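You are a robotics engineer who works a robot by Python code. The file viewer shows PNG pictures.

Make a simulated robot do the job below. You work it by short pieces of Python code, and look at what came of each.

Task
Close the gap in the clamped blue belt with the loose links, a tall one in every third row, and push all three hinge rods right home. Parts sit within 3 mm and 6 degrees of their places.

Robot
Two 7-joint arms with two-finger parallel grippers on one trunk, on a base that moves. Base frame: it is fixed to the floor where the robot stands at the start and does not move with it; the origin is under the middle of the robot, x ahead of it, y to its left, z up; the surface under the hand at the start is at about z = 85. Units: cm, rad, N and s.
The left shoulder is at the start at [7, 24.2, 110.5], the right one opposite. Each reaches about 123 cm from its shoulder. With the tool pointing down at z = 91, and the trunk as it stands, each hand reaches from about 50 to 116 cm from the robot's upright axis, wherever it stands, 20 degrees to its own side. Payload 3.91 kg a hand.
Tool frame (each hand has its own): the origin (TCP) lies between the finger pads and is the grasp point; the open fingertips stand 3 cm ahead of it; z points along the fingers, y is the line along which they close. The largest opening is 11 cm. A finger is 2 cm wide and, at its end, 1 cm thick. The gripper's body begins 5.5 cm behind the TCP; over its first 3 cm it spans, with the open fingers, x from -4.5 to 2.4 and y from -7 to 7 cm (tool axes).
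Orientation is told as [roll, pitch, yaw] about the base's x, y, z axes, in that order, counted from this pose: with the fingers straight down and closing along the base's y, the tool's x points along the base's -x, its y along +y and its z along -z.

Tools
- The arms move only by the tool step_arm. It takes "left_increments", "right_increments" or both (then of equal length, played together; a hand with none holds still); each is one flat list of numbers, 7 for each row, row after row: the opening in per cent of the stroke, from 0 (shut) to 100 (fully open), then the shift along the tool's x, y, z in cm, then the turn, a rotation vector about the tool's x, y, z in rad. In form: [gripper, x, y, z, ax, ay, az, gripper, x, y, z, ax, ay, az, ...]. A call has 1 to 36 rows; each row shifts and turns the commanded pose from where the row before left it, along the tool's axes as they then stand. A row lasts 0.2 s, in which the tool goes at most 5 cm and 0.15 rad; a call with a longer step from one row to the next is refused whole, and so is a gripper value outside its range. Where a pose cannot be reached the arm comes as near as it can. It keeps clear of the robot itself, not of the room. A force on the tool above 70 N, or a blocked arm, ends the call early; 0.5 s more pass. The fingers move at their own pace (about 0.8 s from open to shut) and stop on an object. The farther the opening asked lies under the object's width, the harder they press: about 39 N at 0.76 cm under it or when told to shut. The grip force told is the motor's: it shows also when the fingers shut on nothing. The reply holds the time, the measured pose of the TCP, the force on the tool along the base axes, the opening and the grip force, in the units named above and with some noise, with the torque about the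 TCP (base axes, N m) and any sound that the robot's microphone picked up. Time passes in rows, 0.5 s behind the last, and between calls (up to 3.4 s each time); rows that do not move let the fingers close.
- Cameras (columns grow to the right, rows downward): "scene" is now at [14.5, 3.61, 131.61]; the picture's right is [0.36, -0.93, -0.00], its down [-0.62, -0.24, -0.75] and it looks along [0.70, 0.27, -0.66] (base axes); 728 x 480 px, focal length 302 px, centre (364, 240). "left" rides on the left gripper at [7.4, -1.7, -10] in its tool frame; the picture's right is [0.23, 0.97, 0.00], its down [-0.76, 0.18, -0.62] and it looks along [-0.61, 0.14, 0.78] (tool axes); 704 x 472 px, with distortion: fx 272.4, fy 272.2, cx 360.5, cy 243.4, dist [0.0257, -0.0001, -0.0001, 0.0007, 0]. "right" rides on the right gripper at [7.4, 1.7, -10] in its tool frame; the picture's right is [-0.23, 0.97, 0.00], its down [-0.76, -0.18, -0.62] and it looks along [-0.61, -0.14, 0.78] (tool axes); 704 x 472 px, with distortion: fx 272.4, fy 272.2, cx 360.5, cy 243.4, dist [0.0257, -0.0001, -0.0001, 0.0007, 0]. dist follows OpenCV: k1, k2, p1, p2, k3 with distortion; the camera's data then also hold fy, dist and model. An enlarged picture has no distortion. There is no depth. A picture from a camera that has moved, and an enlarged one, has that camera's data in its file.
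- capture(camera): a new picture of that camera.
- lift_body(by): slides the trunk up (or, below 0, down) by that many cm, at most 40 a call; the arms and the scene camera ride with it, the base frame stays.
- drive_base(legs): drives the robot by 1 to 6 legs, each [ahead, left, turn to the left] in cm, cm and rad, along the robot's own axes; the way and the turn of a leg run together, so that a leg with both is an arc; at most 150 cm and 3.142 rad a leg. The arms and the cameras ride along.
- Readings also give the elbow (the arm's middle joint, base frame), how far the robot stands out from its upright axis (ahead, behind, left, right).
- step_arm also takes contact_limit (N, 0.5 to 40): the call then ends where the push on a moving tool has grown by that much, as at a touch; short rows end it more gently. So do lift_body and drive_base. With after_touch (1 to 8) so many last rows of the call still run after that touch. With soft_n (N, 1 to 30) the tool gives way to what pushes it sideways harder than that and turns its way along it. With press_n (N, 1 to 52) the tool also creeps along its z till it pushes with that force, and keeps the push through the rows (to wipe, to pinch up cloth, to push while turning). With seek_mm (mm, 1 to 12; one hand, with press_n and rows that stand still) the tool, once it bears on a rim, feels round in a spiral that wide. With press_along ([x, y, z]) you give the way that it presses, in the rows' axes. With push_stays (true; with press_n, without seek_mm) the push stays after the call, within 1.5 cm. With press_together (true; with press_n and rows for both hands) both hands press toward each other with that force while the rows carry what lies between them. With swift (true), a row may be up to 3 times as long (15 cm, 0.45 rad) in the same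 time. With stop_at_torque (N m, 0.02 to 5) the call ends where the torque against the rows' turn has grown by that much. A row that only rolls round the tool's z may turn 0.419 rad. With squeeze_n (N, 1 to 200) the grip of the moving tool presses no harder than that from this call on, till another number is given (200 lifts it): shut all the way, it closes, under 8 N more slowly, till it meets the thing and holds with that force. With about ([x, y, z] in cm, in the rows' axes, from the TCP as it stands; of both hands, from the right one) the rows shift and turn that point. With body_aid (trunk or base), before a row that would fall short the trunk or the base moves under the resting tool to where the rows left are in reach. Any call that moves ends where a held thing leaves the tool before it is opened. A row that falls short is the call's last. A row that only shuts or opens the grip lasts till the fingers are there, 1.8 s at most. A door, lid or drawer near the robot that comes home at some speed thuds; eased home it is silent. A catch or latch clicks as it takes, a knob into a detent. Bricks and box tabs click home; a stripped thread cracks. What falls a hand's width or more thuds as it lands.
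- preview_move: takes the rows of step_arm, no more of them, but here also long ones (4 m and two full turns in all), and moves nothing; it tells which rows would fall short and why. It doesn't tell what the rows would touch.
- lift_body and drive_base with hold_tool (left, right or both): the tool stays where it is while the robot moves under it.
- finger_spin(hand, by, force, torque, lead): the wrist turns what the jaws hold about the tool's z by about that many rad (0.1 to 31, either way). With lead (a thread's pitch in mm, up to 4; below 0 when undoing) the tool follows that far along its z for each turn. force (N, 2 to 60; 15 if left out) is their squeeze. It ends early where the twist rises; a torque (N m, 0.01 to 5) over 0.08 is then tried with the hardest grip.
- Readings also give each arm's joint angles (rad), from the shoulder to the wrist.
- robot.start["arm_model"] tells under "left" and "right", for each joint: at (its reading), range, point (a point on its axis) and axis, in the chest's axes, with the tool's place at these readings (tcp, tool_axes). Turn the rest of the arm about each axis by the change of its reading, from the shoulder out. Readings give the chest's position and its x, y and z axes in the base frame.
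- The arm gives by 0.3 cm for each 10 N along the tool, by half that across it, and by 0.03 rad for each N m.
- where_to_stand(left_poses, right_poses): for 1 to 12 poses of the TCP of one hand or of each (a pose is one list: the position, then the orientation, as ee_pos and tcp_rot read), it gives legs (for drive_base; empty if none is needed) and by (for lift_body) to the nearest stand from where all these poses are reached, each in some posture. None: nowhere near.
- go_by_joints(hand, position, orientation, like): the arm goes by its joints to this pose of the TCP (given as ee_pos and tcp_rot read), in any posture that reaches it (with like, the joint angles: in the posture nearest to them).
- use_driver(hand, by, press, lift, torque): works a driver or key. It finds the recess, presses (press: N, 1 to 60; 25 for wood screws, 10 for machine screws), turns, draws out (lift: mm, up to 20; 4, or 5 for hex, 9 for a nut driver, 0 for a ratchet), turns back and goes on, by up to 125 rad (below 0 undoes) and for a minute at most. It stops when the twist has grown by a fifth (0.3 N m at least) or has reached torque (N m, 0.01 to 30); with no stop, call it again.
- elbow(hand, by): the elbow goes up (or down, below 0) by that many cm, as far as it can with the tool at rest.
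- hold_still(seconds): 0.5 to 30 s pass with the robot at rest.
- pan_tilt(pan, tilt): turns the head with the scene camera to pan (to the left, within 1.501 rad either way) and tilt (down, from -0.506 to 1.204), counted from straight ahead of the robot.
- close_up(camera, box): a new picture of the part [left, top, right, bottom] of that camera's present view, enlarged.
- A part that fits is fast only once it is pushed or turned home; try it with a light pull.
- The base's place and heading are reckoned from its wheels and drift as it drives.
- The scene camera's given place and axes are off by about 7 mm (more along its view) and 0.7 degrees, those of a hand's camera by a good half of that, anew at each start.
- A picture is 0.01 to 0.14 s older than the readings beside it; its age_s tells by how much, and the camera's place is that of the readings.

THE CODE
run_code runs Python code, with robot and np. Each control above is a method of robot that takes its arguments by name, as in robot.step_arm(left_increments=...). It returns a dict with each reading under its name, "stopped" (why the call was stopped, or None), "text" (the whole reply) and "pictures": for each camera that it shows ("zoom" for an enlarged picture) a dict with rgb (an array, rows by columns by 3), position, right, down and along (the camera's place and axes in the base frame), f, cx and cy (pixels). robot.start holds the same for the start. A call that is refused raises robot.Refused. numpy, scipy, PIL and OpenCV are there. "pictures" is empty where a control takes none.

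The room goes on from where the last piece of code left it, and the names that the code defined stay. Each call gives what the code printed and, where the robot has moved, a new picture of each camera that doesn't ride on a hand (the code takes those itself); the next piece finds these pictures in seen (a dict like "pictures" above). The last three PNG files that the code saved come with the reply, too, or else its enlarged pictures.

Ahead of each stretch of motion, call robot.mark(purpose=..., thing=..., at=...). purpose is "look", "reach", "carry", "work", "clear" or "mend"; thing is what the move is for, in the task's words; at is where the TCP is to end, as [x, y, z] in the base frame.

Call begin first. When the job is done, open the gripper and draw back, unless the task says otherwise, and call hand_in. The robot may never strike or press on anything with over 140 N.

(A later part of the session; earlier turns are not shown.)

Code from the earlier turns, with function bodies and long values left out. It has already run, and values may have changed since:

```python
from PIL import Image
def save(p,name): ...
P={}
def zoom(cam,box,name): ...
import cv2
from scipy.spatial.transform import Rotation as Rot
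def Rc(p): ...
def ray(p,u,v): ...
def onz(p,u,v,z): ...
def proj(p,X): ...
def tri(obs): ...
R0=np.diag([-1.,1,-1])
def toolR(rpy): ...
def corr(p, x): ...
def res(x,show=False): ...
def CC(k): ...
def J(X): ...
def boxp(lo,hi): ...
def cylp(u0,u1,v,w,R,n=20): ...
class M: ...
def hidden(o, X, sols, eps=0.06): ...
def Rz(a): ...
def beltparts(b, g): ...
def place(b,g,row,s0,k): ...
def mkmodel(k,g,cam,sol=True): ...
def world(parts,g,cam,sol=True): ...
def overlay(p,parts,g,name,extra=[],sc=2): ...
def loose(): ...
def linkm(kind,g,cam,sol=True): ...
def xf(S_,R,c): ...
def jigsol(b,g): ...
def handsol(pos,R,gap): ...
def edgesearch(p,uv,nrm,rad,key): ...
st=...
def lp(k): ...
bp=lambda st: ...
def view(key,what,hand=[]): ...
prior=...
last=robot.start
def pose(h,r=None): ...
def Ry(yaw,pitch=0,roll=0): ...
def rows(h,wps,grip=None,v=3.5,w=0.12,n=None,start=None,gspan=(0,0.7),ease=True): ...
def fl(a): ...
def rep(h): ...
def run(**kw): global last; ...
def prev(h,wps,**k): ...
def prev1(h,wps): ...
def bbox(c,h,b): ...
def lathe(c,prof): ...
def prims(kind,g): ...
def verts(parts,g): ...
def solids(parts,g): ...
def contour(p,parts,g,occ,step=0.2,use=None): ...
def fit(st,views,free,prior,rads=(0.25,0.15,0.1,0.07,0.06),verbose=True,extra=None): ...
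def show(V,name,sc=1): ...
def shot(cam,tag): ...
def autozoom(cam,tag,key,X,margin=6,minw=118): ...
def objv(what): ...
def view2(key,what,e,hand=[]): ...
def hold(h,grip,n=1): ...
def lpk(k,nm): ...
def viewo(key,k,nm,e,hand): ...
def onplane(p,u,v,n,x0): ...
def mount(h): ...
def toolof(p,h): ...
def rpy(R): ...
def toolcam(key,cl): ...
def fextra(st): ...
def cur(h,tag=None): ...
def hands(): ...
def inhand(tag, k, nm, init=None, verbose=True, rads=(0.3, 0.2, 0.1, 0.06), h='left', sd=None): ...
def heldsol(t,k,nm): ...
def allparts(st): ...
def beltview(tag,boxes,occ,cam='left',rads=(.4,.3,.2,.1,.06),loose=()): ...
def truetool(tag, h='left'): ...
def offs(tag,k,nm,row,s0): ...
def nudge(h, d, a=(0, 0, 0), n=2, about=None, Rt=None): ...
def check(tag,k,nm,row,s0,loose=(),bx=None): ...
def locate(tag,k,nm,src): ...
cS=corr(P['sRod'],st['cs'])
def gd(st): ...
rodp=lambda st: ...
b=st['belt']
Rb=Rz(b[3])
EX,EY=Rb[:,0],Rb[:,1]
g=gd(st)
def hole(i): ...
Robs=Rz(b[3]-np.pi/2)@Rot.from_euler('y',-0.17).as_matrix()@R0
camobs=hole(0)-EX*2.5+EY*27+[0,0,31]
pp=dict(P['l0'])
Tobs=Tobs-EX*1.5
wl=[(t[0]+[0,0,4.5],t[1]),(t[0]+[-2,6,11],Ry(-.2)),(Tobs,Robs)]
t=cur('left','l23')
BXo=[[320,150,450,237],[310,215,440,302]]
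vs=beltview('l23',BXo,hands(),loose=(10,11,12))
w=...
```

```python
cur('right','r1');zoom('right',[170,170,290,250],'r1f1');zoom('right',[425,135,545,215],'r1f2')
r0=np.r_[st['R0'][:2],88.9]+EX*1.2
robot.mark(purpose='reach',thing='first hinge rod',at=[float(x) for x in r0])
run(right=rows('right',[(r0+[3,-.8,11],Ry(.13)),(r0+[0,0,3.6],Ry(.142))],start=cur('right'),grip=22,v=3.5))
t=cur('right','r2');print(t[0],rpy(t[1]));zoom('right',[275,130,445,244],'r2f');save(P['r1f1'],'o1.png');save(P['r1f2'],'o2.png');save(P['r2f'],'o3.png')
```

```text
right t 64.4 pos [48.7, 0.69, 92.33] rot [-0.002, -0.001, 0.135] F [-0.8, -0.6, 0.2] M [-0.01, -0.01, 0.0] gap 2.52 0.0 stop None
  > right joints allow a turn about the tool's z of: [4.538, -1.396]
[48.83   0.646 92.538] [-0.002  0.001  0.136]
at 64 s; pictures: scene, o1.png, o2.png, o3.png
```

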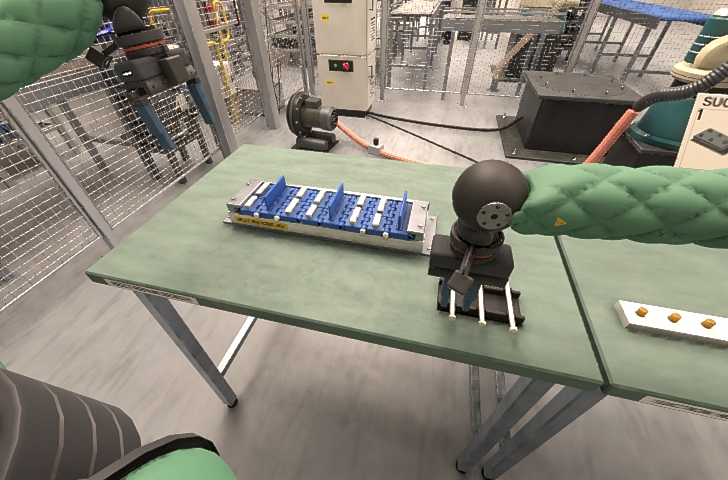

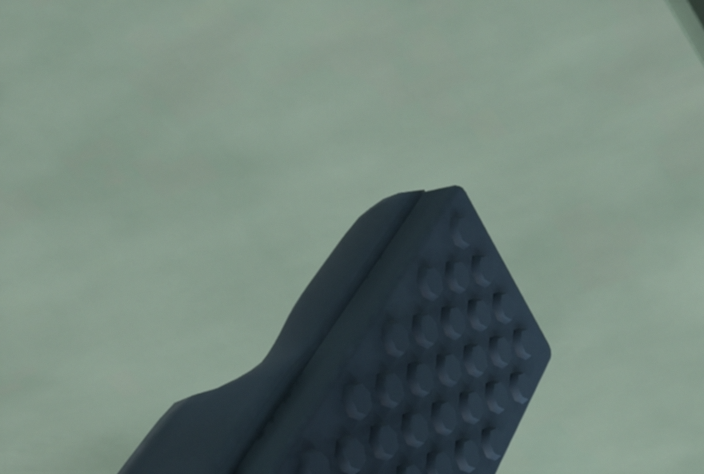

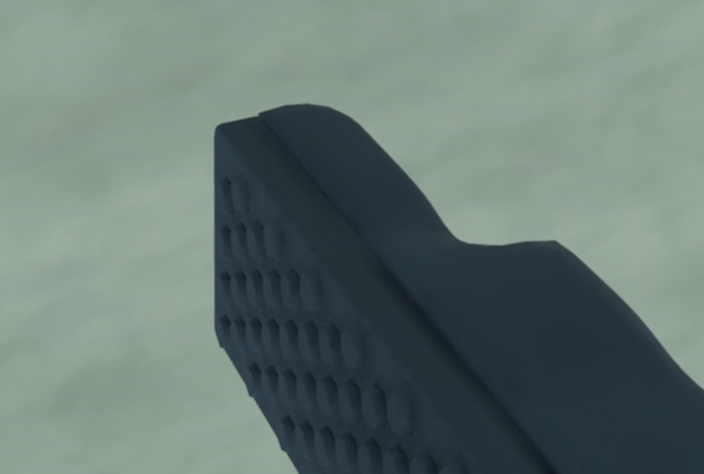

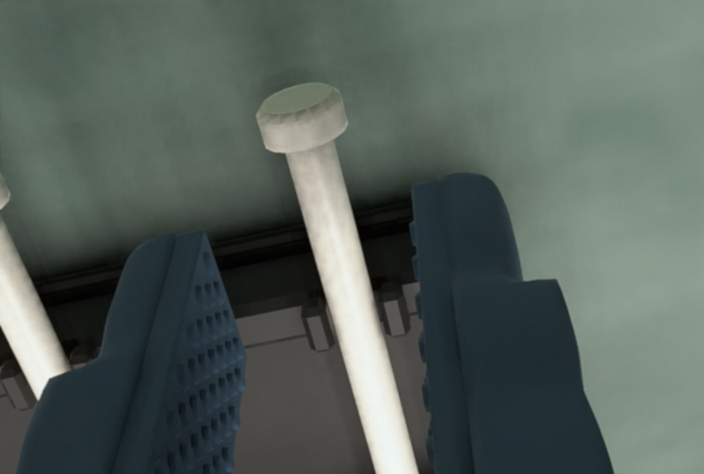

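```python
FR=[('r1f1',1,-1,10.99,462,184),('r1f1',-1,-1,10.99,552,353),('r1f2',1,1,10.99,215,126),('r1f2',-1,1,10.99,215,335),('r2f',1,-1,2.52,205,231),('r2f',-1,-1,2.52,245,357),('r2f',1,1,2.52,412,185)]
def frx(st):
    tz,ty,tx=st['fin'];return np.concatenate([(proj(toolcam(k,st['cr']),np.array([sx*tx,sy*(gap/2+ty),tz]))[0]-[u,v])/3 for k,sx,sy,gap,u,v in FR])
fit(st,[],['cr'],prior,rads=(1,1,1),extra=frx);print(frx(st))
zoom('right',[80,130,400,345],'r2w');h_r2=hands();st['er2']=np.zeros(6)
def rackview(key,e,occ): return dict(key=key,cam=lambda st:corr(P[key],st['cr']+st[e]),parts=rodp,occ=lambda st:occ,deps=['cr',e,'rg','R0','R1','R2','zr'])
vq=[rackview('r2f','er2',h_r2),rackview('r2w','er2',h_r2)]
fit(st,vq,['er2'],{'er2':(np.zeros(6),[.3]*3+[.004]*3)},rads=(.5,.4,.3,.2,.1,.06))
tt=truetool('r2','right');print('rod in tool',tt[1].T@(np.r_[st['R0'][:2],st['zr']]-tt[0]),rpy(tt[1]),tt[0])
show(vq[0],'o1.png');show(vq[1],'o2.png')
```

```text
[]
cr [ 0.351  0.318  0.266 -0.001  0.002 -0.005] +- [0.073 0.071 0.036 0.005 0.004 0.002]
[-0.349  0.255  0.559  0.193 -0.132 -0.179 -0.209 -0.156 -0.656 -0.35   0.516  0.236  0.539  0.125]
[('r2f', 86, 0.006), ('r2w', 193, 0.008)]
er2 [-0.044 -0.213  0.084  0.002  0.001 -0.001] +- [0.055 0.061 0.042 0.003 0.003 0.002]
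rod in tool [ 1.074 -0.06   5.073] [-0.001  0.003  0.137] [48.694  0.626 92.325]
at 64 s; pictures: r2w.png, o1.png, o2.png
```

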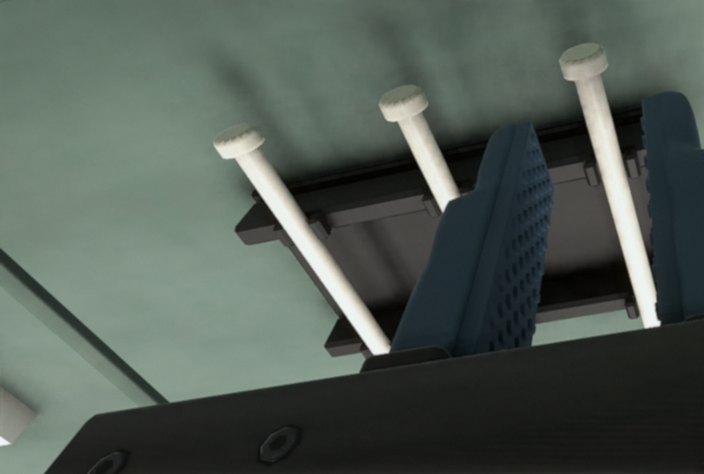

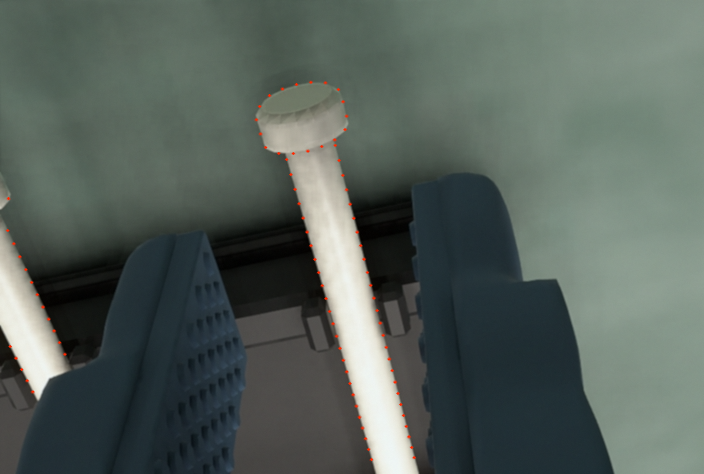

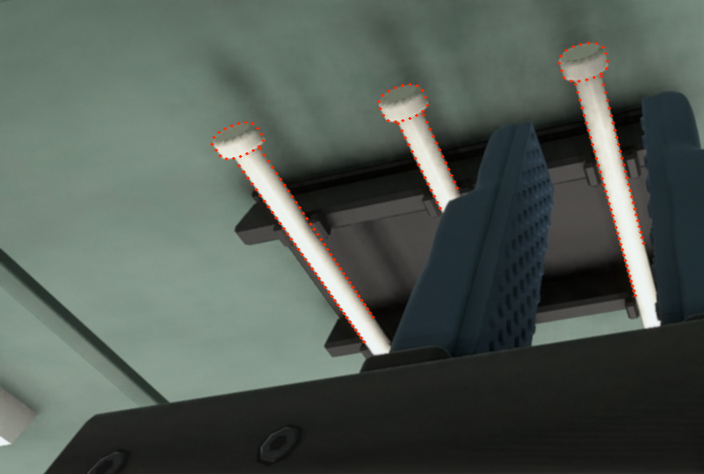

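```python
d_=np.array([-.13,-.06,3.37]);run(right=np.array([[20,*(d_*f),0,0,-.005*f] for f in(.25,.4,.25,.1)]))
t=cur('right','r3');print(t[0],rpy(t[1]));V=inhand('r3','R','hR',init=[1.2,0,1.7,0,0,0],h='right',sd=[.3,.3,.15,.001,.005,.02]);show(V,'o1.png')
```

```text
right t 66.3 pos [48.69, 0.57, 89.19] rot [-0.003, 0.001, 0.143] F [-0.1, -0.1, -0.1] M [0.02, -0.04, -0.03] gap 2.22 0.1 stop None
  > right joints allow a turn about the tool's z of: [4.538, -1.396]
[48.935  0.611 89.299] [-0.003  0.001  0.142]
[('r3hR', 49, 0.007)]
hR [ 1.132  0.024  1.713  0.    -0.     0.   ] +- [0.065 0.029 0.131 0.001 0.005 0.008]
at 66 s; pictures: scene, o1.png
```

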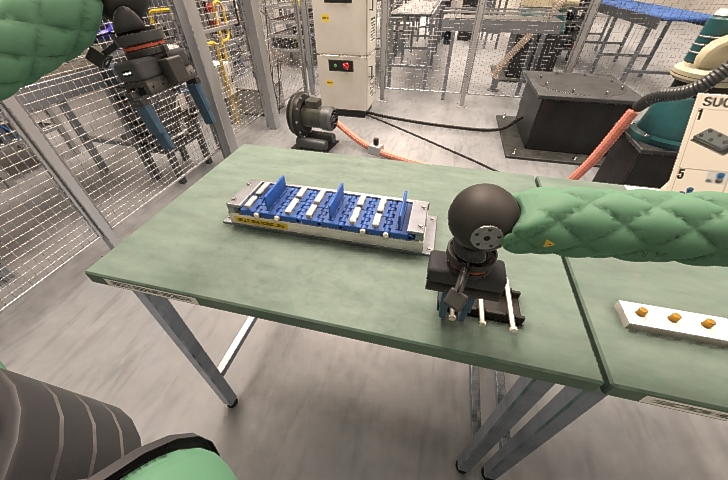

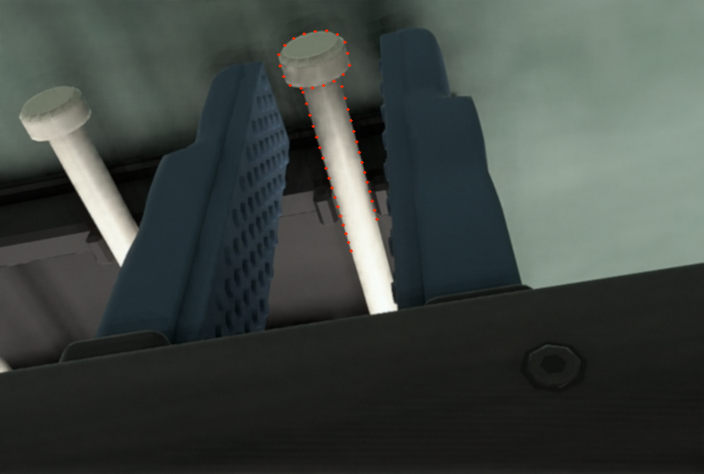

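```python
run(right=hold('right',0,2),squeeze_n=25)
t=cur('right','r4');print(t[0],rpy(t[1]));V=inhand('r4','R','hR',h='right',sd=[.3,.1,.1,.001,.005,.02]);show(V,'o1.png')
```

```text
right t 67.8 pos [48.69, 0.58, 89.21] rot [-0.007, -0.004, 0.15] F [0.2, -0.3, 0.4] M [0.0, -0.03, 0.0] gap 0.56 23.6 stop None
  > right joints allow a turn about the tool's z of: [4.538, -1.396]
[48.896  0.464 89.321] [-0.005 -0.004  0.152]
[('r4hR', 15, 0.008)]
hR [ 1.119  0.015  1.718  0.    -0.    -0.   ] +- [0.051 0.032 0.096 0.001 0.005 0.02 ]
at 68 s; pictures: scene, o1.png
```

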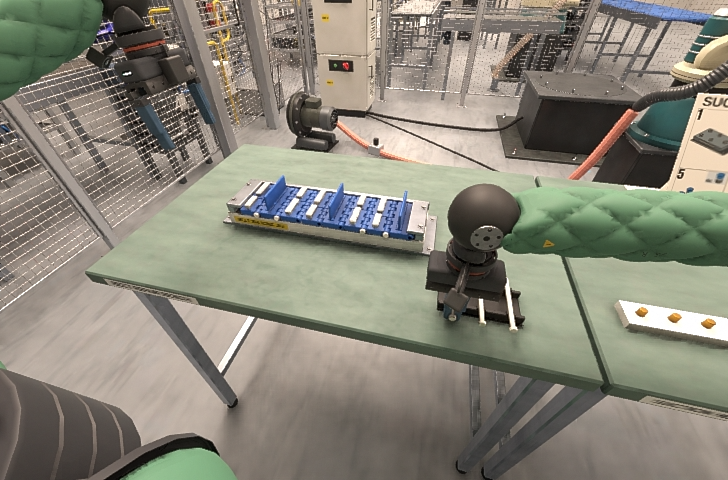

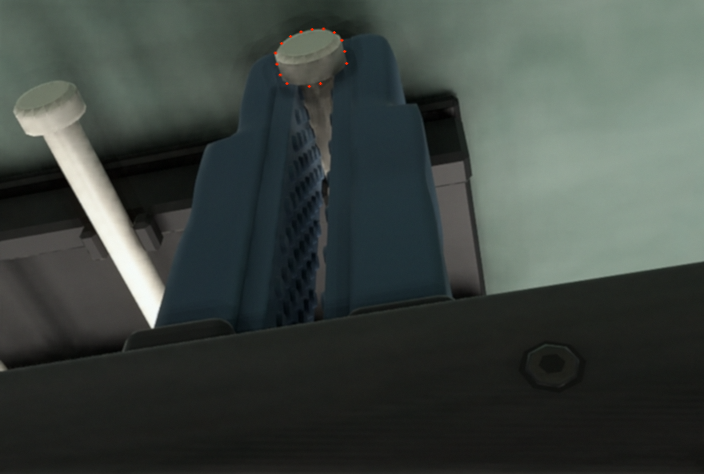

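```python
RL_=11.58
def pre(i,so=1.5): return hole(i)-EX*(RL_-1.12+so)+[0,0,1.85]
x=pre(0);robot.mark(purpose='carry',thing='first hinge rod',at=[float(v) for v in x])
run(right=rows('right',[(t[0]+[0,0,2.2],t[1]),(t[0]+EY*6+[0,0,4.5],Ry(b[3])),(x-EY*5-EX*1+[0,0,1.2],Ry(b[3])),(x,Ry(b[3]))],start=t,v=3.2))
t=cur('right','r5');print(t[0],rpy(t[1]),x);cur('left','l24');P['s24']=robot.capture(camera='scene')['pictures']['scene']
save(P['l24'],'o1.png');zoom('left',[255,170,375,251],'l24r');save(P['l24r'],'o2.png');save(P['r5'],'o3.png')
```

```text
right t 71.0 pos [46.59, 35.71, 91.27] rot [0.004, 0.009, 0.142] F [0.3, 0.8, -0.4] M [0.01, 0.02, 0.03] gap 0.56 24.4 stop None
  > right joints allow a turn about the tool's z of: [4.363, -1.571]
[46.657 35.618 91.467] [0.004 0.008 0.141] [46.684 35.701 91.576]
at 71 s; pictures: scene, l24r.png, o2.png, o3.png
```

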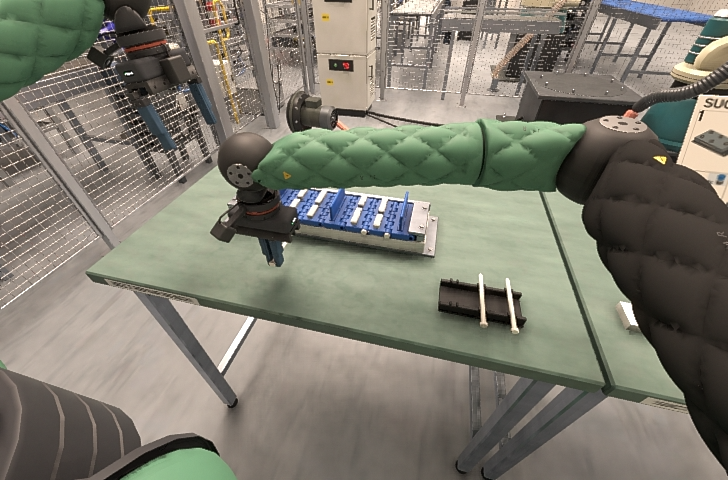

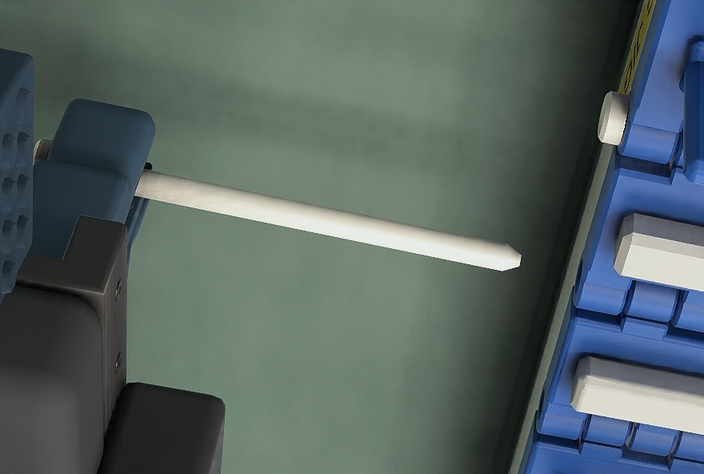

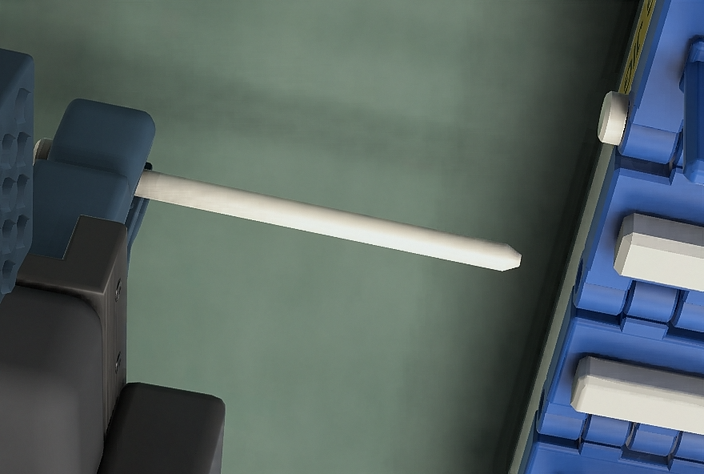

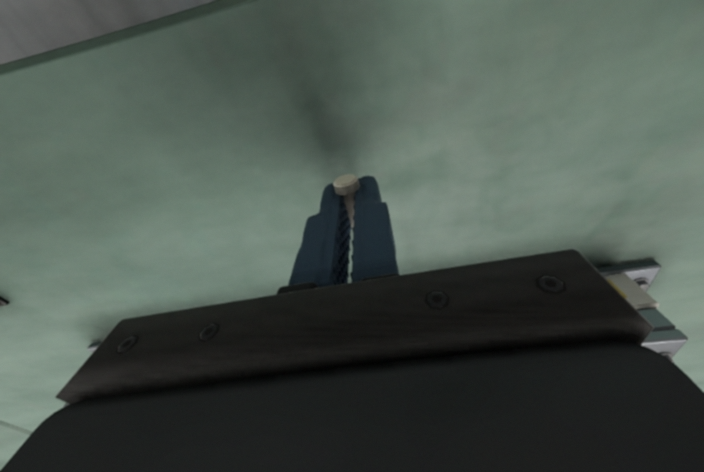

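```python
for j in(10,11,12): st['d%d'%j][1]=[.05,0.0,.045][j-10]
def hsol2(h):
    pos,R=cur(h);gap=last[h+'_finger_gap'];so=[boxp([-2.6,-5.6-gap/4,-13],[2.6,5.6+gap/4,-5.4]),boxp([-5,-3.2,-13],[0,3.2,-6.5]),boxp([5,-4,-14],[10,4,-8]),boxp([-5,-5,-26],[5,5,-13])]
    for s in(-1,1):
        for z0,z1,th_ in((-6,0.7,1.6),(-0.5,3.05,1.15)):
            y0,y1=sorted([s*(gap/2),s*(gap/2+th_)]);so.append(boxp([-1.12,y0,z0],[1.12,y1,z1]))
    return [xf(s,R,pos) for s in so]
def rodpart(st):
    q=st['rod'];b=st['belt'];Rb=Rz(b[3]);return [('R',hole(0)+Rb@q[:3],Rb@Rot.from_euler('yz',q[3:5]).as_matrix(),'rod')]
def rodmeasure(n,i,sbelt=([345,185,445,251],),init=None,lbox=None,scene=True):
    tl,ts='l%d'%n,'s%d'%n;cur('left',tl);P[ts]=robot.capture(camera='scene')['pictures']['scene'];t=cur('right','r%d'%n)
    occ=hsol2('right');occl=occ+handsol(*cur('left'),11)
    o=t[0]+t[1]@st['hR'][:3];u=Rb.T@(t[1]@[-1,0,0]);q0=np.r_[Rb.T@(o-hole(0)),-np.arcsin(u[2]),np.arctan2(u[1],u[0])]
    st['rod']=q0.copy() if init is None else np.array(init,float);print('by arm',q0+[0,i*5.079,0,0,0])
    vs=beltview(tl,BXo,occl,rads=(.3,.15,.08,.06));V=[]
    X=np.vstack(verts(rodpart(st),gd(st)));bs=lambda st:solids([p_ for p_ in allparts(st) if p_[3] in('p3','p5','p11','p12')],gd(st))
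    autozoom('left',tl,tl+'r',X,margin=10)
    V.append(dict(key=tl+'r',cam=lambda st:corr(P[tl+'r'],st['cl']+st['e'+tl]),parts=rodpart,occ=lambda st:occl+bs(st),deps=['rod']))
    if scene:
        vs+=beltview(ts,sbelt,occ,cam='scene',rads=(.4,.3,.15,.08,.06));autozoom('scene',ts,ts+'r',X,margin=10)
        V.append(dict(key=ts+'r',cam=lambda st:corr(P[ts+'r'],st['cs']+st['e'+ts]),parts=rodpart,occ=lambda st:occ+bs(st),deps=['rod']))
    fit(st,V,['rod'],{'rod':(q0,[.3,.2,.3,.03,.004])},rads=(.5,.3,.2,.1,.06))
    k,c,R,_=rodpart(st)[0];tip=Rb.T@(c+R[:,0]*RL_-hole(i));print('head',Rb.T@(c-hole(i)),'tip',tip,'pitch,yaw',st['rod'][3:]);return V,vs,tip
V,vs,tip=rodmeasure(25,0);show(V[0],'o1.png');show(V[1],'o2.png');show(vs[-1],'o3.png')
```

```text
by arm [-13.131  -0.056   0.032   0.008  -0.   ]
[('l25b0', 604, 0.01), ('l25b1', 867, 0.013)]
el25 [ 0.085  0.059 -0.034 -0.     0.    -0.   ] +- [0.041 0.035 0.025 0.001 0.001 0.001]
[('s25b0', 687, 0.01)]
es25 [ 0.027 -0.012 -0.049 -0.    -0.001  0.001] +- [0.101 0.109 0.075 0.002 0.001 0.001]
[('l25r', 99, 0.029), ('s25r', 20, 0.006)]
rod [-13.115   0.035  -0.213  -0.009  -0.   ] +- [0.033 0.022 0.032 0.006 0.003]
head [-13.115   0.035  -0.213] tip [-1.536  0.032 -0.107] pitch,yaw [-0.009 -0.   ]
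at 71 s; pictures: o1.png, o2.png, o3.png
```

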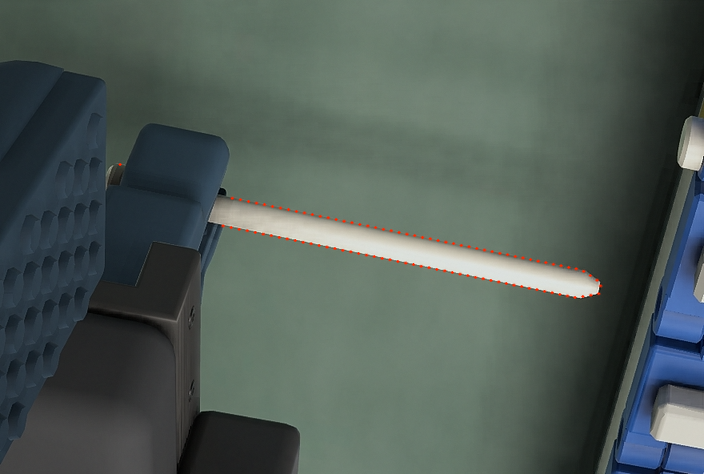

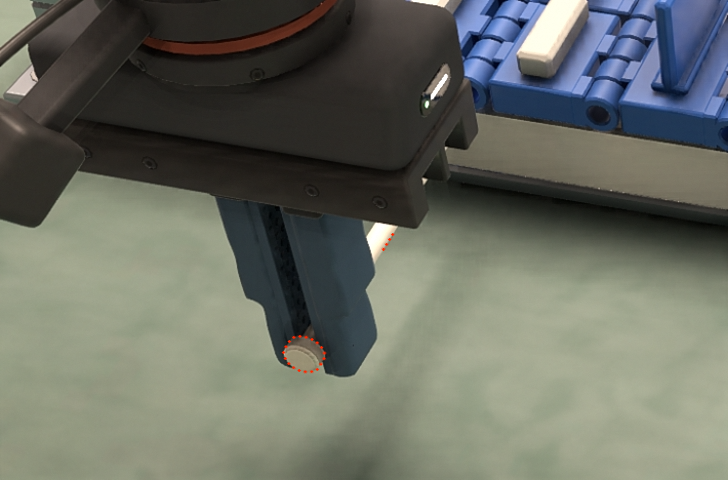

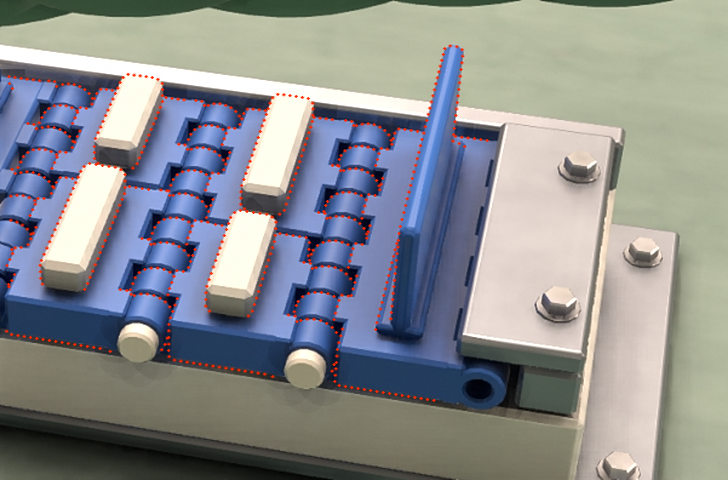

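```python
for v in V: v['deps']=['rod','rg']
q0=st['rod'].copy();rg0=st['rg'].copy()
fit(st,V,['rod','rg'],{'rod':(q0,[.3,.3,.3,.03,.03]),'rg':(rg0,[.02,.1,.05,.05,.03,.03])},rads=(.1,.08,.06,.06))
k,c,R,_=rodpart(st)[0];print(Rb.T@(c+R[:,0]*RL_-hole(0)))
p=V[1]['cam'](st);im=cv2.resize(p['rgb'][150:400,250:480],None,fx=4,fy=4,interpolation=cv2.INTER_CUBIC)
cc=contour(p,rodpart(st),gd(st),[])
for u,v in cc[4]: cv2.circle(im,(int((u-250+.5)*64-8),int((v-150+.5)*64-8)),26,(255,40,0),-1,cv2.LINE_AA,4)
Image.fromarray(im).save('o1.png');show(V[0],'o2.png',2)
```

```text
[('l25r', 99, 0.002), ('s25r', 20, 0.005)]
rod [-13.126   0.026  -0.204  -0.007  -0.004] +- [0.032 0.023 0.028 0.007 0.006]
rg [11.575  0.516  0.149  0.317  0.599  0.547] +- [0.019 0.096 0.044 0.008 0.02  0.028]
[-1.547 -0.018 -0.126]
at 71 s; pictures: o1.png, o2.png
```

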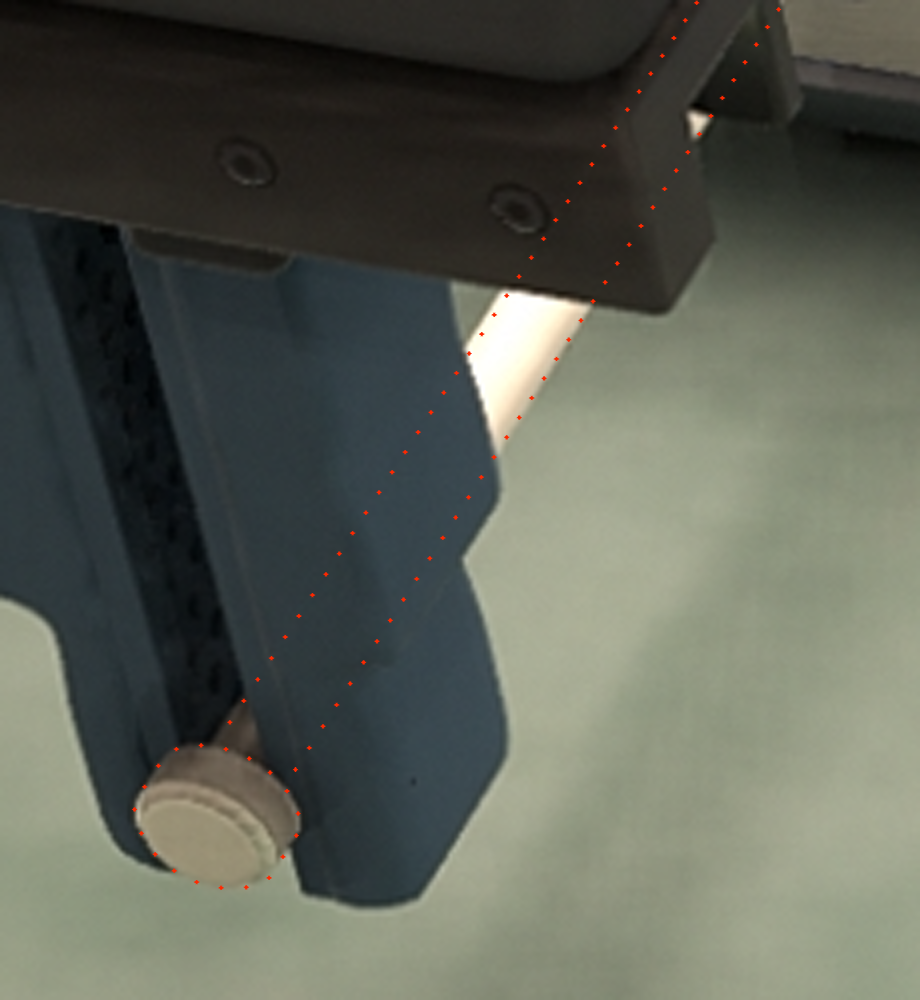

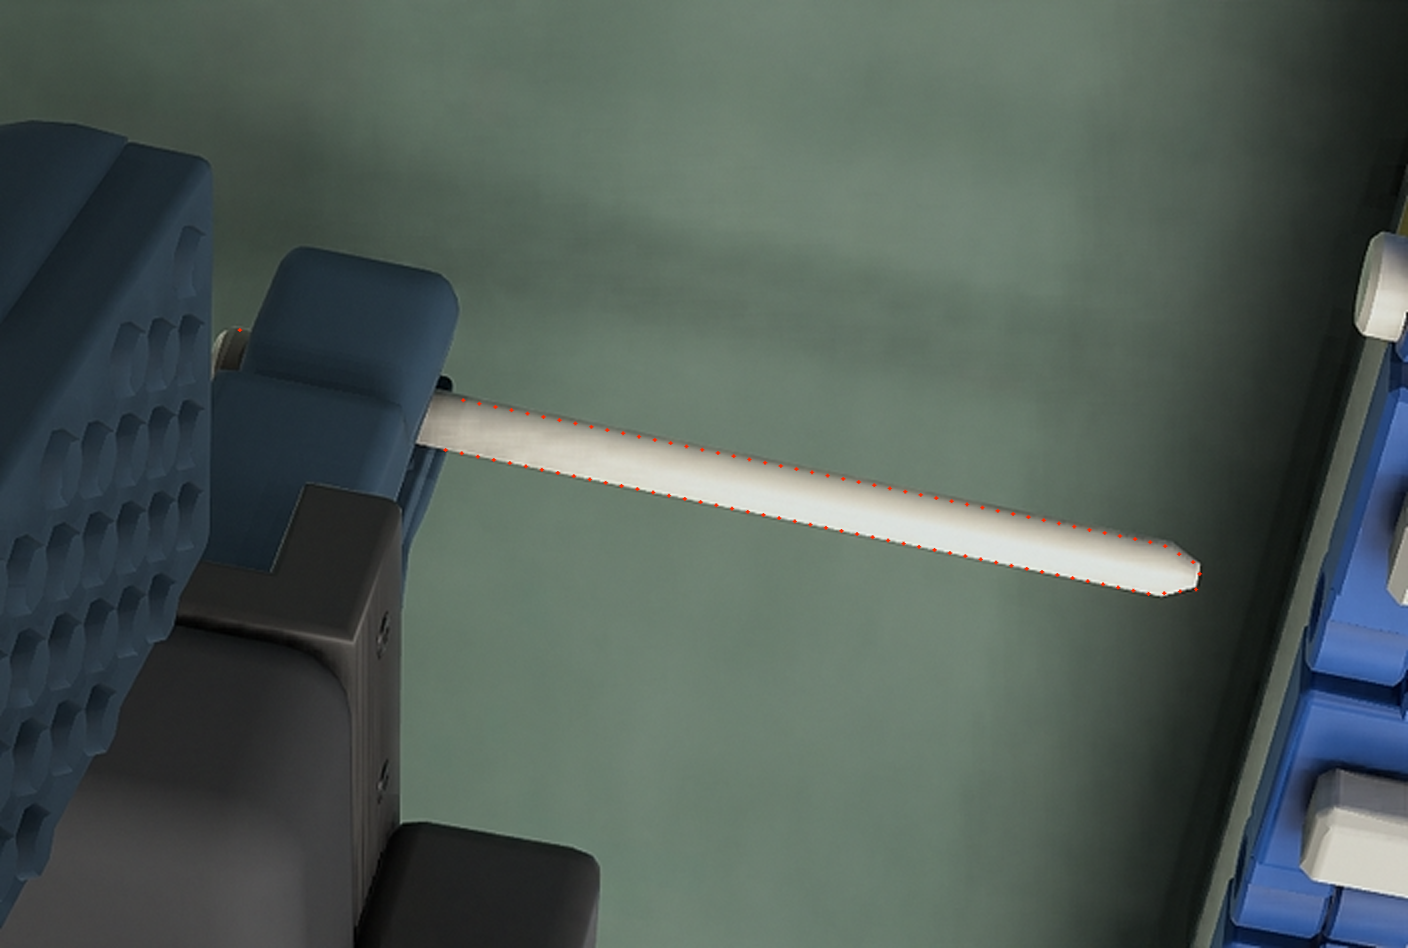

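```python
st['rg']=np.array([11.58,.5,.15,.335,.6,.55])
x=hole(0)-EX*1.3+[0,0,1.9];robot.mark(purpose='work',thing='first hinge rod',at=[float(v) for v in x])
run(right=np.vstack([nudge('right',[.8,-.03,.2],[0,.008,0],n=2,about=st['hR'][:3]),nudge('right',[3.5,0,0],n=10)]),contact_limit=5)
V,vs,tip=rodmeasure(26,0,init=[-13.1+4.3,0,0,0,0]);show(V[0],'o1.png');show(V[1],'o2.png');save(P['r26'],'o3.png')
```

```text
right t 73.8 pos [50.94, 36.26, 91.48] rot [0.002, 0.012, 0.136] F [-1.0, -0.1, -0.8] M [0.03, -0.02, 0.09] gap 0.56 23.7 stop None
  > right joints allow a turn about the tool's z of: [4.712, -1.396]
by arm [-8.814  0.004  0.321  0.013 -0.005]
[('l26b0', 599, 0.012), ('l26b1', 826, 0.014)]
el26 [ 0.051  0.081 -0.05   0.     0.001  0.   ] +- [0.044 0.038 0.027 0.001 0.001 0.001]
[('s26b0', 684, 0.009)]
es26 [ 0.037 -0.011 -0.042 -0.    -0.001  0.001] +- [0.101 0.109 0.075 0.002 0.001 0.001]
[('l26r', 76, 0.017), ('s26r', 30, 0.018)]
rod [-8.779 -0.022  0.005  0.001 -0.005] +- [0.036 0.02  0.031 0.006 0.003]
head [-8.779 -0.022  0.005] tip [ 2.801 -0.078 -0.008] pitch,yaw [ 0.001 -0.005]
at 74 s; pictures: scene, o1.png, o2.png, o3.png
```

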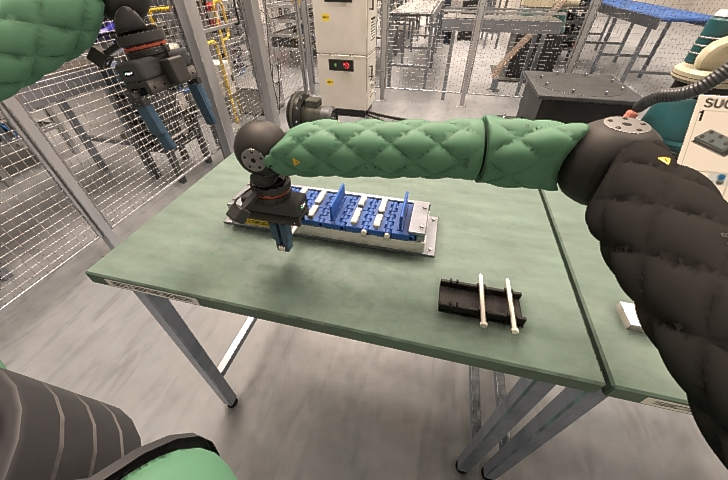

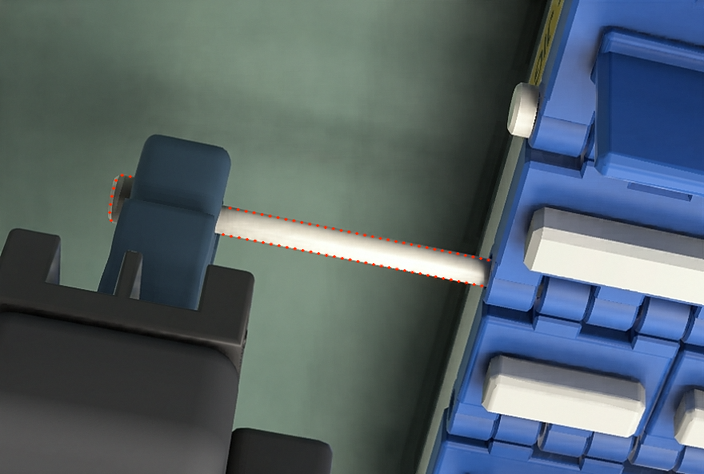

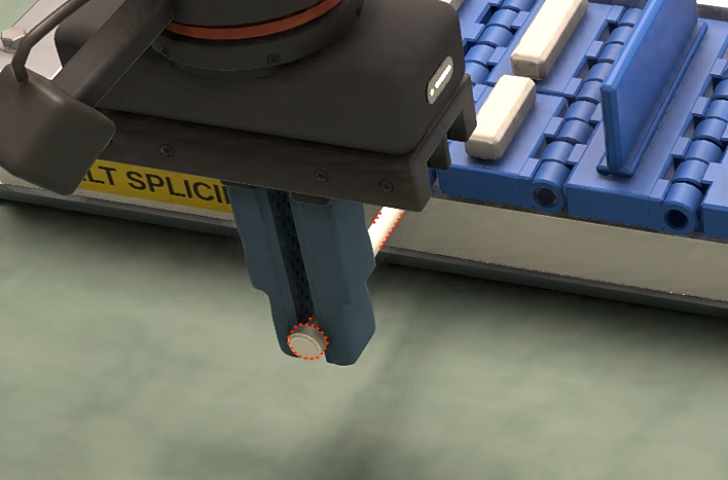

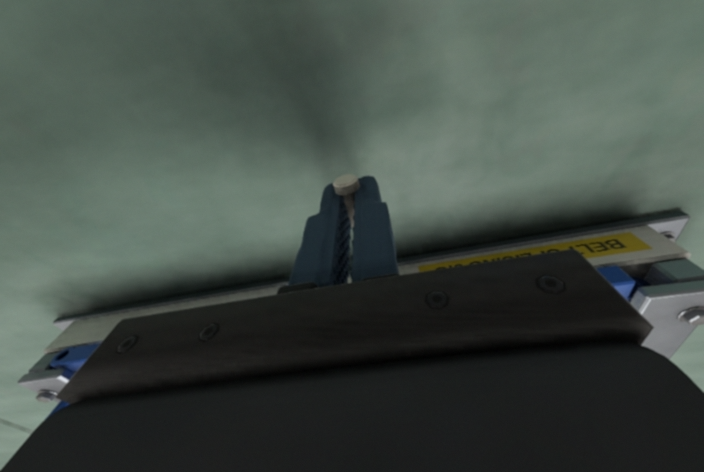

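```python
run(right=np.vstack([nudge('right',[.5,.02,0],[0,0,.004],n=1),nudge('right',[5.6,0,0],n=12)]),contact_limit=8)
V,vs,tip=rodmeasure(27,0);show(V[0],'o1.png');show(V[1],'o2.png');save(P['r27'],'o3.png')
```

```text
right t 76.8 pos [57.02, 37.09, 91.51] rot [0.003, 0.015, 0.139] F [0.0, 1.8, -0.2] M [0.0, 0.07, 0.09] gap 0.56 23.9 stop None
  > right joints allow a turn about the tool's z of: [4.538, -1.396]
by arm [-2.712 -0.142  0.402  0.015 -0.002]
[('l27b0', 583, 0.009), ('l27b1', 494, 0.016)]
el27 [ 0.112  0.08  -0.017  0.    -0.001 -0.   ] +- [0.055 0.047 0.032 0.001 0.001 0.001]
[('s27b0', 686, 0.009)]
es27 [ 0.031 -0.01  -0.049  0.    -0.     0.002] +- [0.101 0.109 0.075 0.002 0.001 0.001]
[('l27r', 39, 0.026), ('s27r', 19, 0.006)]
rod [-2.731 -0.064  0.096 -0.041 -0.003] +- [0.026 0.03  0.035 0.008 0.004]
head [-2.731 -0.064  0.096] tip [ 8.839 -0.104  0.569] pitch,yaw [-0.041 -0.003]
at 77 s; pictures: scene, o1.png, o2.png, o3.png
```

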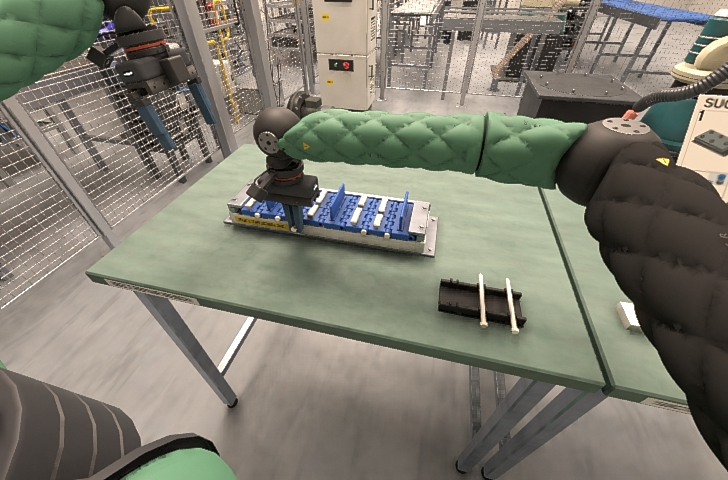

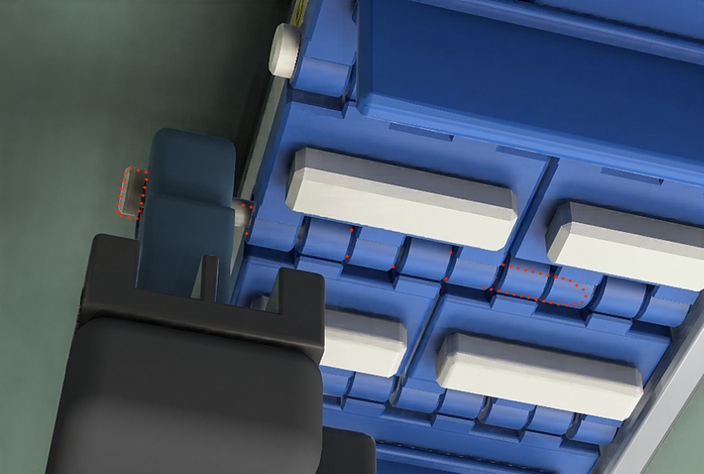

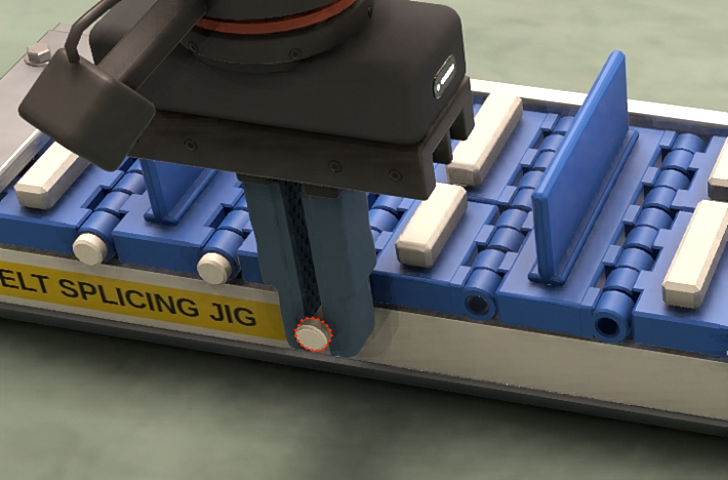

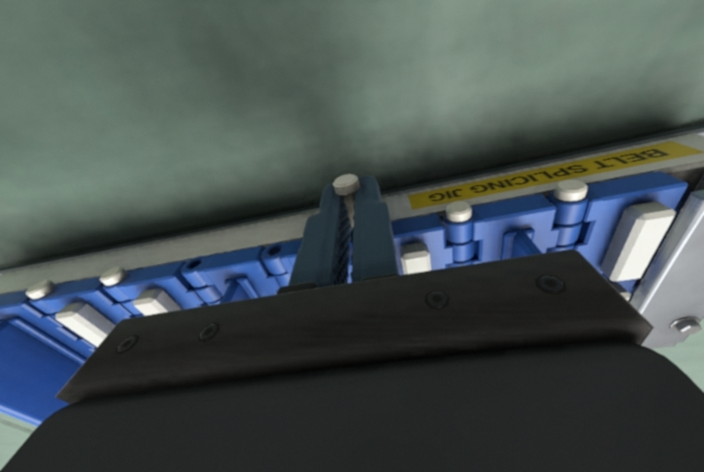

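```python
def behind(back=3.15,dy=0.,dz=0.):
    r_=np.vstack([hold('right',20,2),nudge('right',[-back*.3,dy,dz],n=1),nudge('right',[-back*.45,0,0],n=1),nudge('right',[-back*.25,0,0],n=1),hold('right',20,1)]);r_[:,0]=20;r_[-1,0]=0
    return np.vstack([r_,hold('right',0,1)])
run(right=hold('right',20,1))
r_=nudge('right',[-3.15,.05,-.1],n=3);r_[:,1:4]*=np.array([[.9],[1.35],[.75]]);run(right=r_)
run(right=hold('right',0,1))
cur('left','l28');zoom('left',[290,175,408,254],'l28r');save(P['l28r'],'o1.png');cur('right','r28');zoom('right',[290,150,408,229],'r28r');save(P['r28r'],'o2.png')
```

```text
right t 77.4 pos [56.92, 37.17, 91.8] rot [0.003, 0.015, 0.139] F [-0.1, -0.2, 0.3] M [-0.01, 0.03, -0.04] gap 2.25 0.1 stop None
  > right joints allow a turn about the tool's z of: [4.538, -1.396]
right t 78.5 pos [53.91, 36.67, 91.66] rot [0.003, 0.015, 0.139] F [-0.1, 0.3, 0.8] M [0.01, -0.03, -0.01] gap 2.25 0.2 stop None
  > right joints allow a turn about the tool's z of: [4.538, -1.396]
right t 79.4 pos [53.91, 36.63, 91.65] rot [-0.001, 0.013, 0.139] F [0.3, 0.3, -0.7] M [0.02, 0.04, 0.01] gap 0.01 0.1 stop None
  > right joints allow a turn about the tool's z of: [4.538, -1.396]
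at 79 s; pictures: scene, o1.png, r28r.png, o2.png
```

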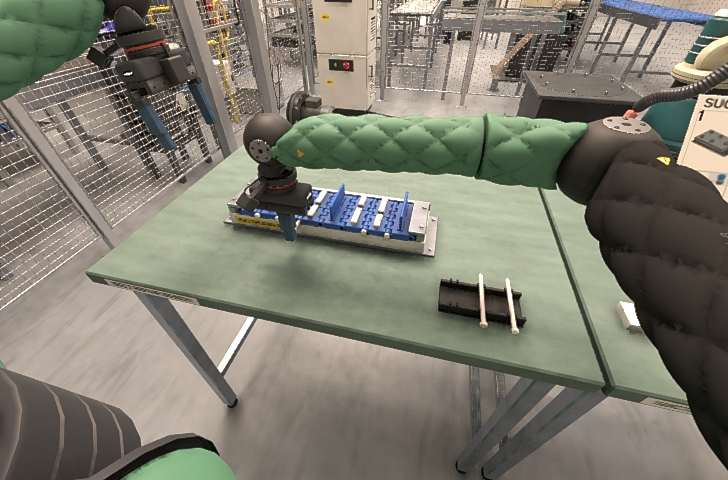

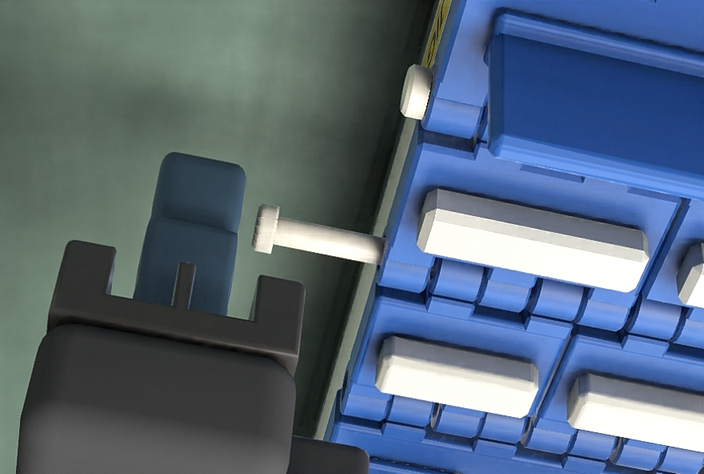

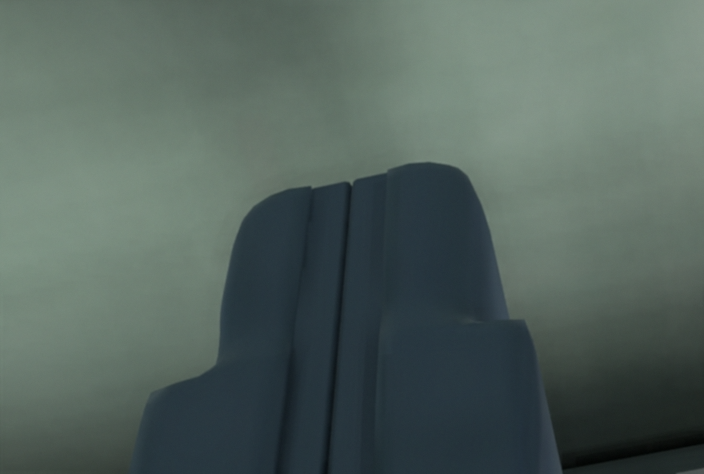

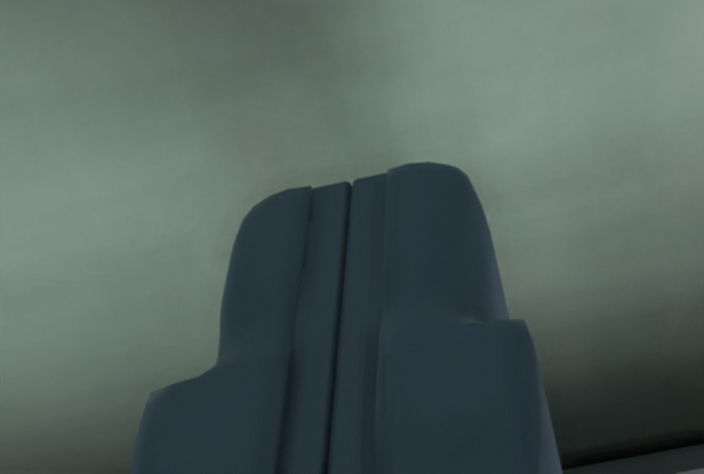

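```python
run(right=np.vstack([nudge('right',[2.4,.03,-.08],n=5),nudge('right',[1.5,0,0],n=8)]),contact_limit=15)
print(last['text'][-400:])
cur('left','l29');zoom('left',[300,165,418,244],'l29r');save(P['l29r'],'o1.png');t=cur('right','r29');print(Rb.T@(t[0]-hole(0)))
```

```text
right t 82.7 pos [57.17, 37.25, 91.32] rot [0.001, 0.015, 0.14] F [-4.0, 0.4, -1.4] M [-0.01, 0.05, 0.0] gap 0.01 0.2 stop stopped in row 13 (right hand): the force on the tool changed by as much as was asked; the commanded pose now lies on the row's line, as far along as the tool got
  > right joints allow a turn about the tool's z of: [4.538, -1.396]
  > stopped in row 13 (right hand): the force on the tool changed by as much as was asked; the commanded pose now lies on the row's line, as far along as the tool got
 38.9]
robot x, y, heading: [0.03, -0.09, -0.0]
stands out: [67.8, 27.0, 87.1, 31.2]
chest position: [0.82, 0.82, 110.53]
chest axes: [[1.0, -0.0002, -0.0075], [0.0001, 1.0, -0.0065], [0.0075, 0.0065, 1.0]]
head pan, tilt: [0.367, 0.719]
stopped in row 13 (right hand): the force on the tool changed by as much as was asked; the commanded pose now lies on the row's line, as far along as the tool got
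[-1.324  0.074  1.838]
at 83 s; pictures: scene, l29r.png, o1.png
```

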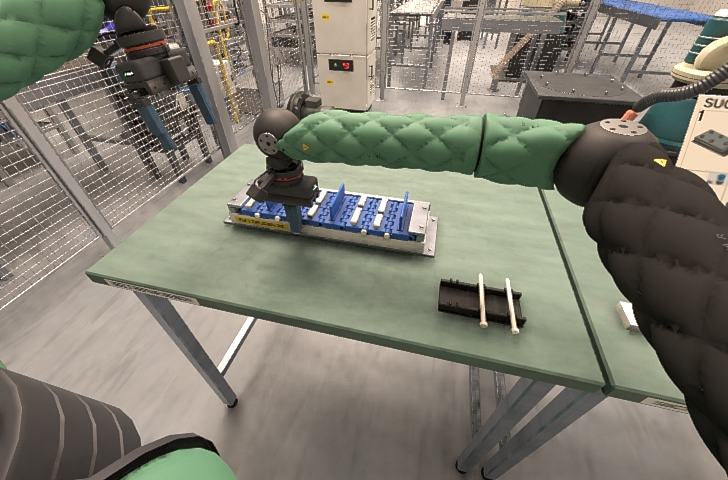

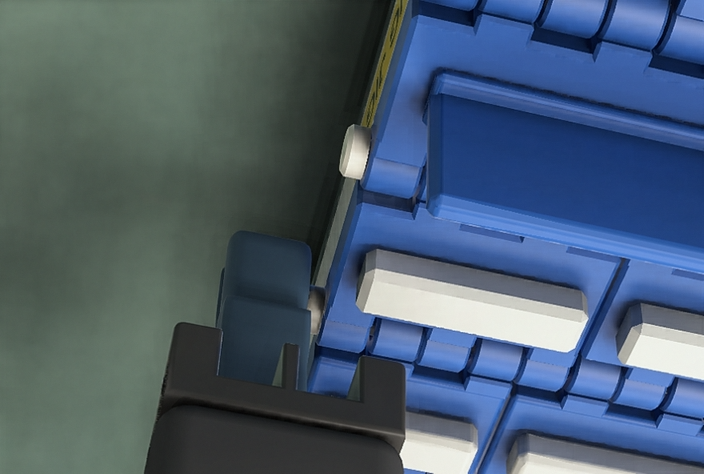

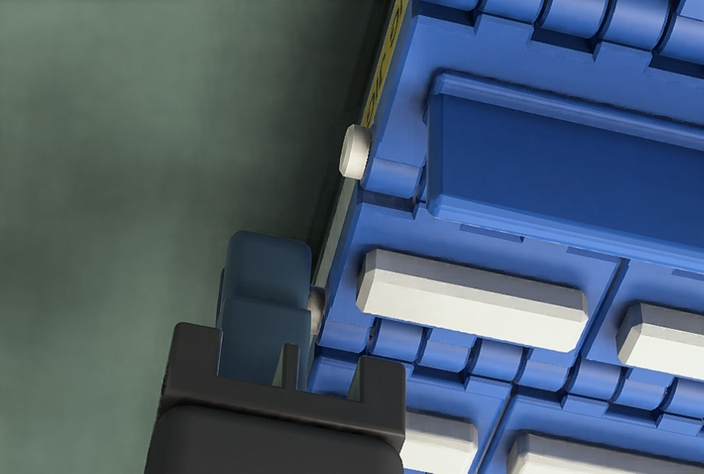

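```python
occl=hsol2('right')+handsol(*cur('left'),11)
vs=beltview('l29',BXo,occl,rads=(.3,.15,.08,.06))
p=corr(P['l29r'],st['cl']+st['el29']);im=cv2.resize(p['rgb'][100:400,220:470],None,fx=4,fy=4,interpolation=cv2.INTER_CUBIC)
cc=contour(p,[('R',hole(i),Rb,'r') for i in(-1,0)],gd(st),[])
for u,v in cc[4]: cv2.circle(im,(int((u-220+.5)*64-8),int((v-100+.5)*64-8)),26,(255,40,0),-1,cv2.LINE_AA,4)
Image.fromarray(im).save('o1.png')
```

```text
[('l29b0', 581, 0.009), ('l29b1', 454, 0.014)]
el29 [ 0.122  0.085 -0.021  0.001 -0.001 -0.   ] +- [0.057 0.05  0.033 0.001 0.001 0.001]
at 83 s; pictures: o1.png
```

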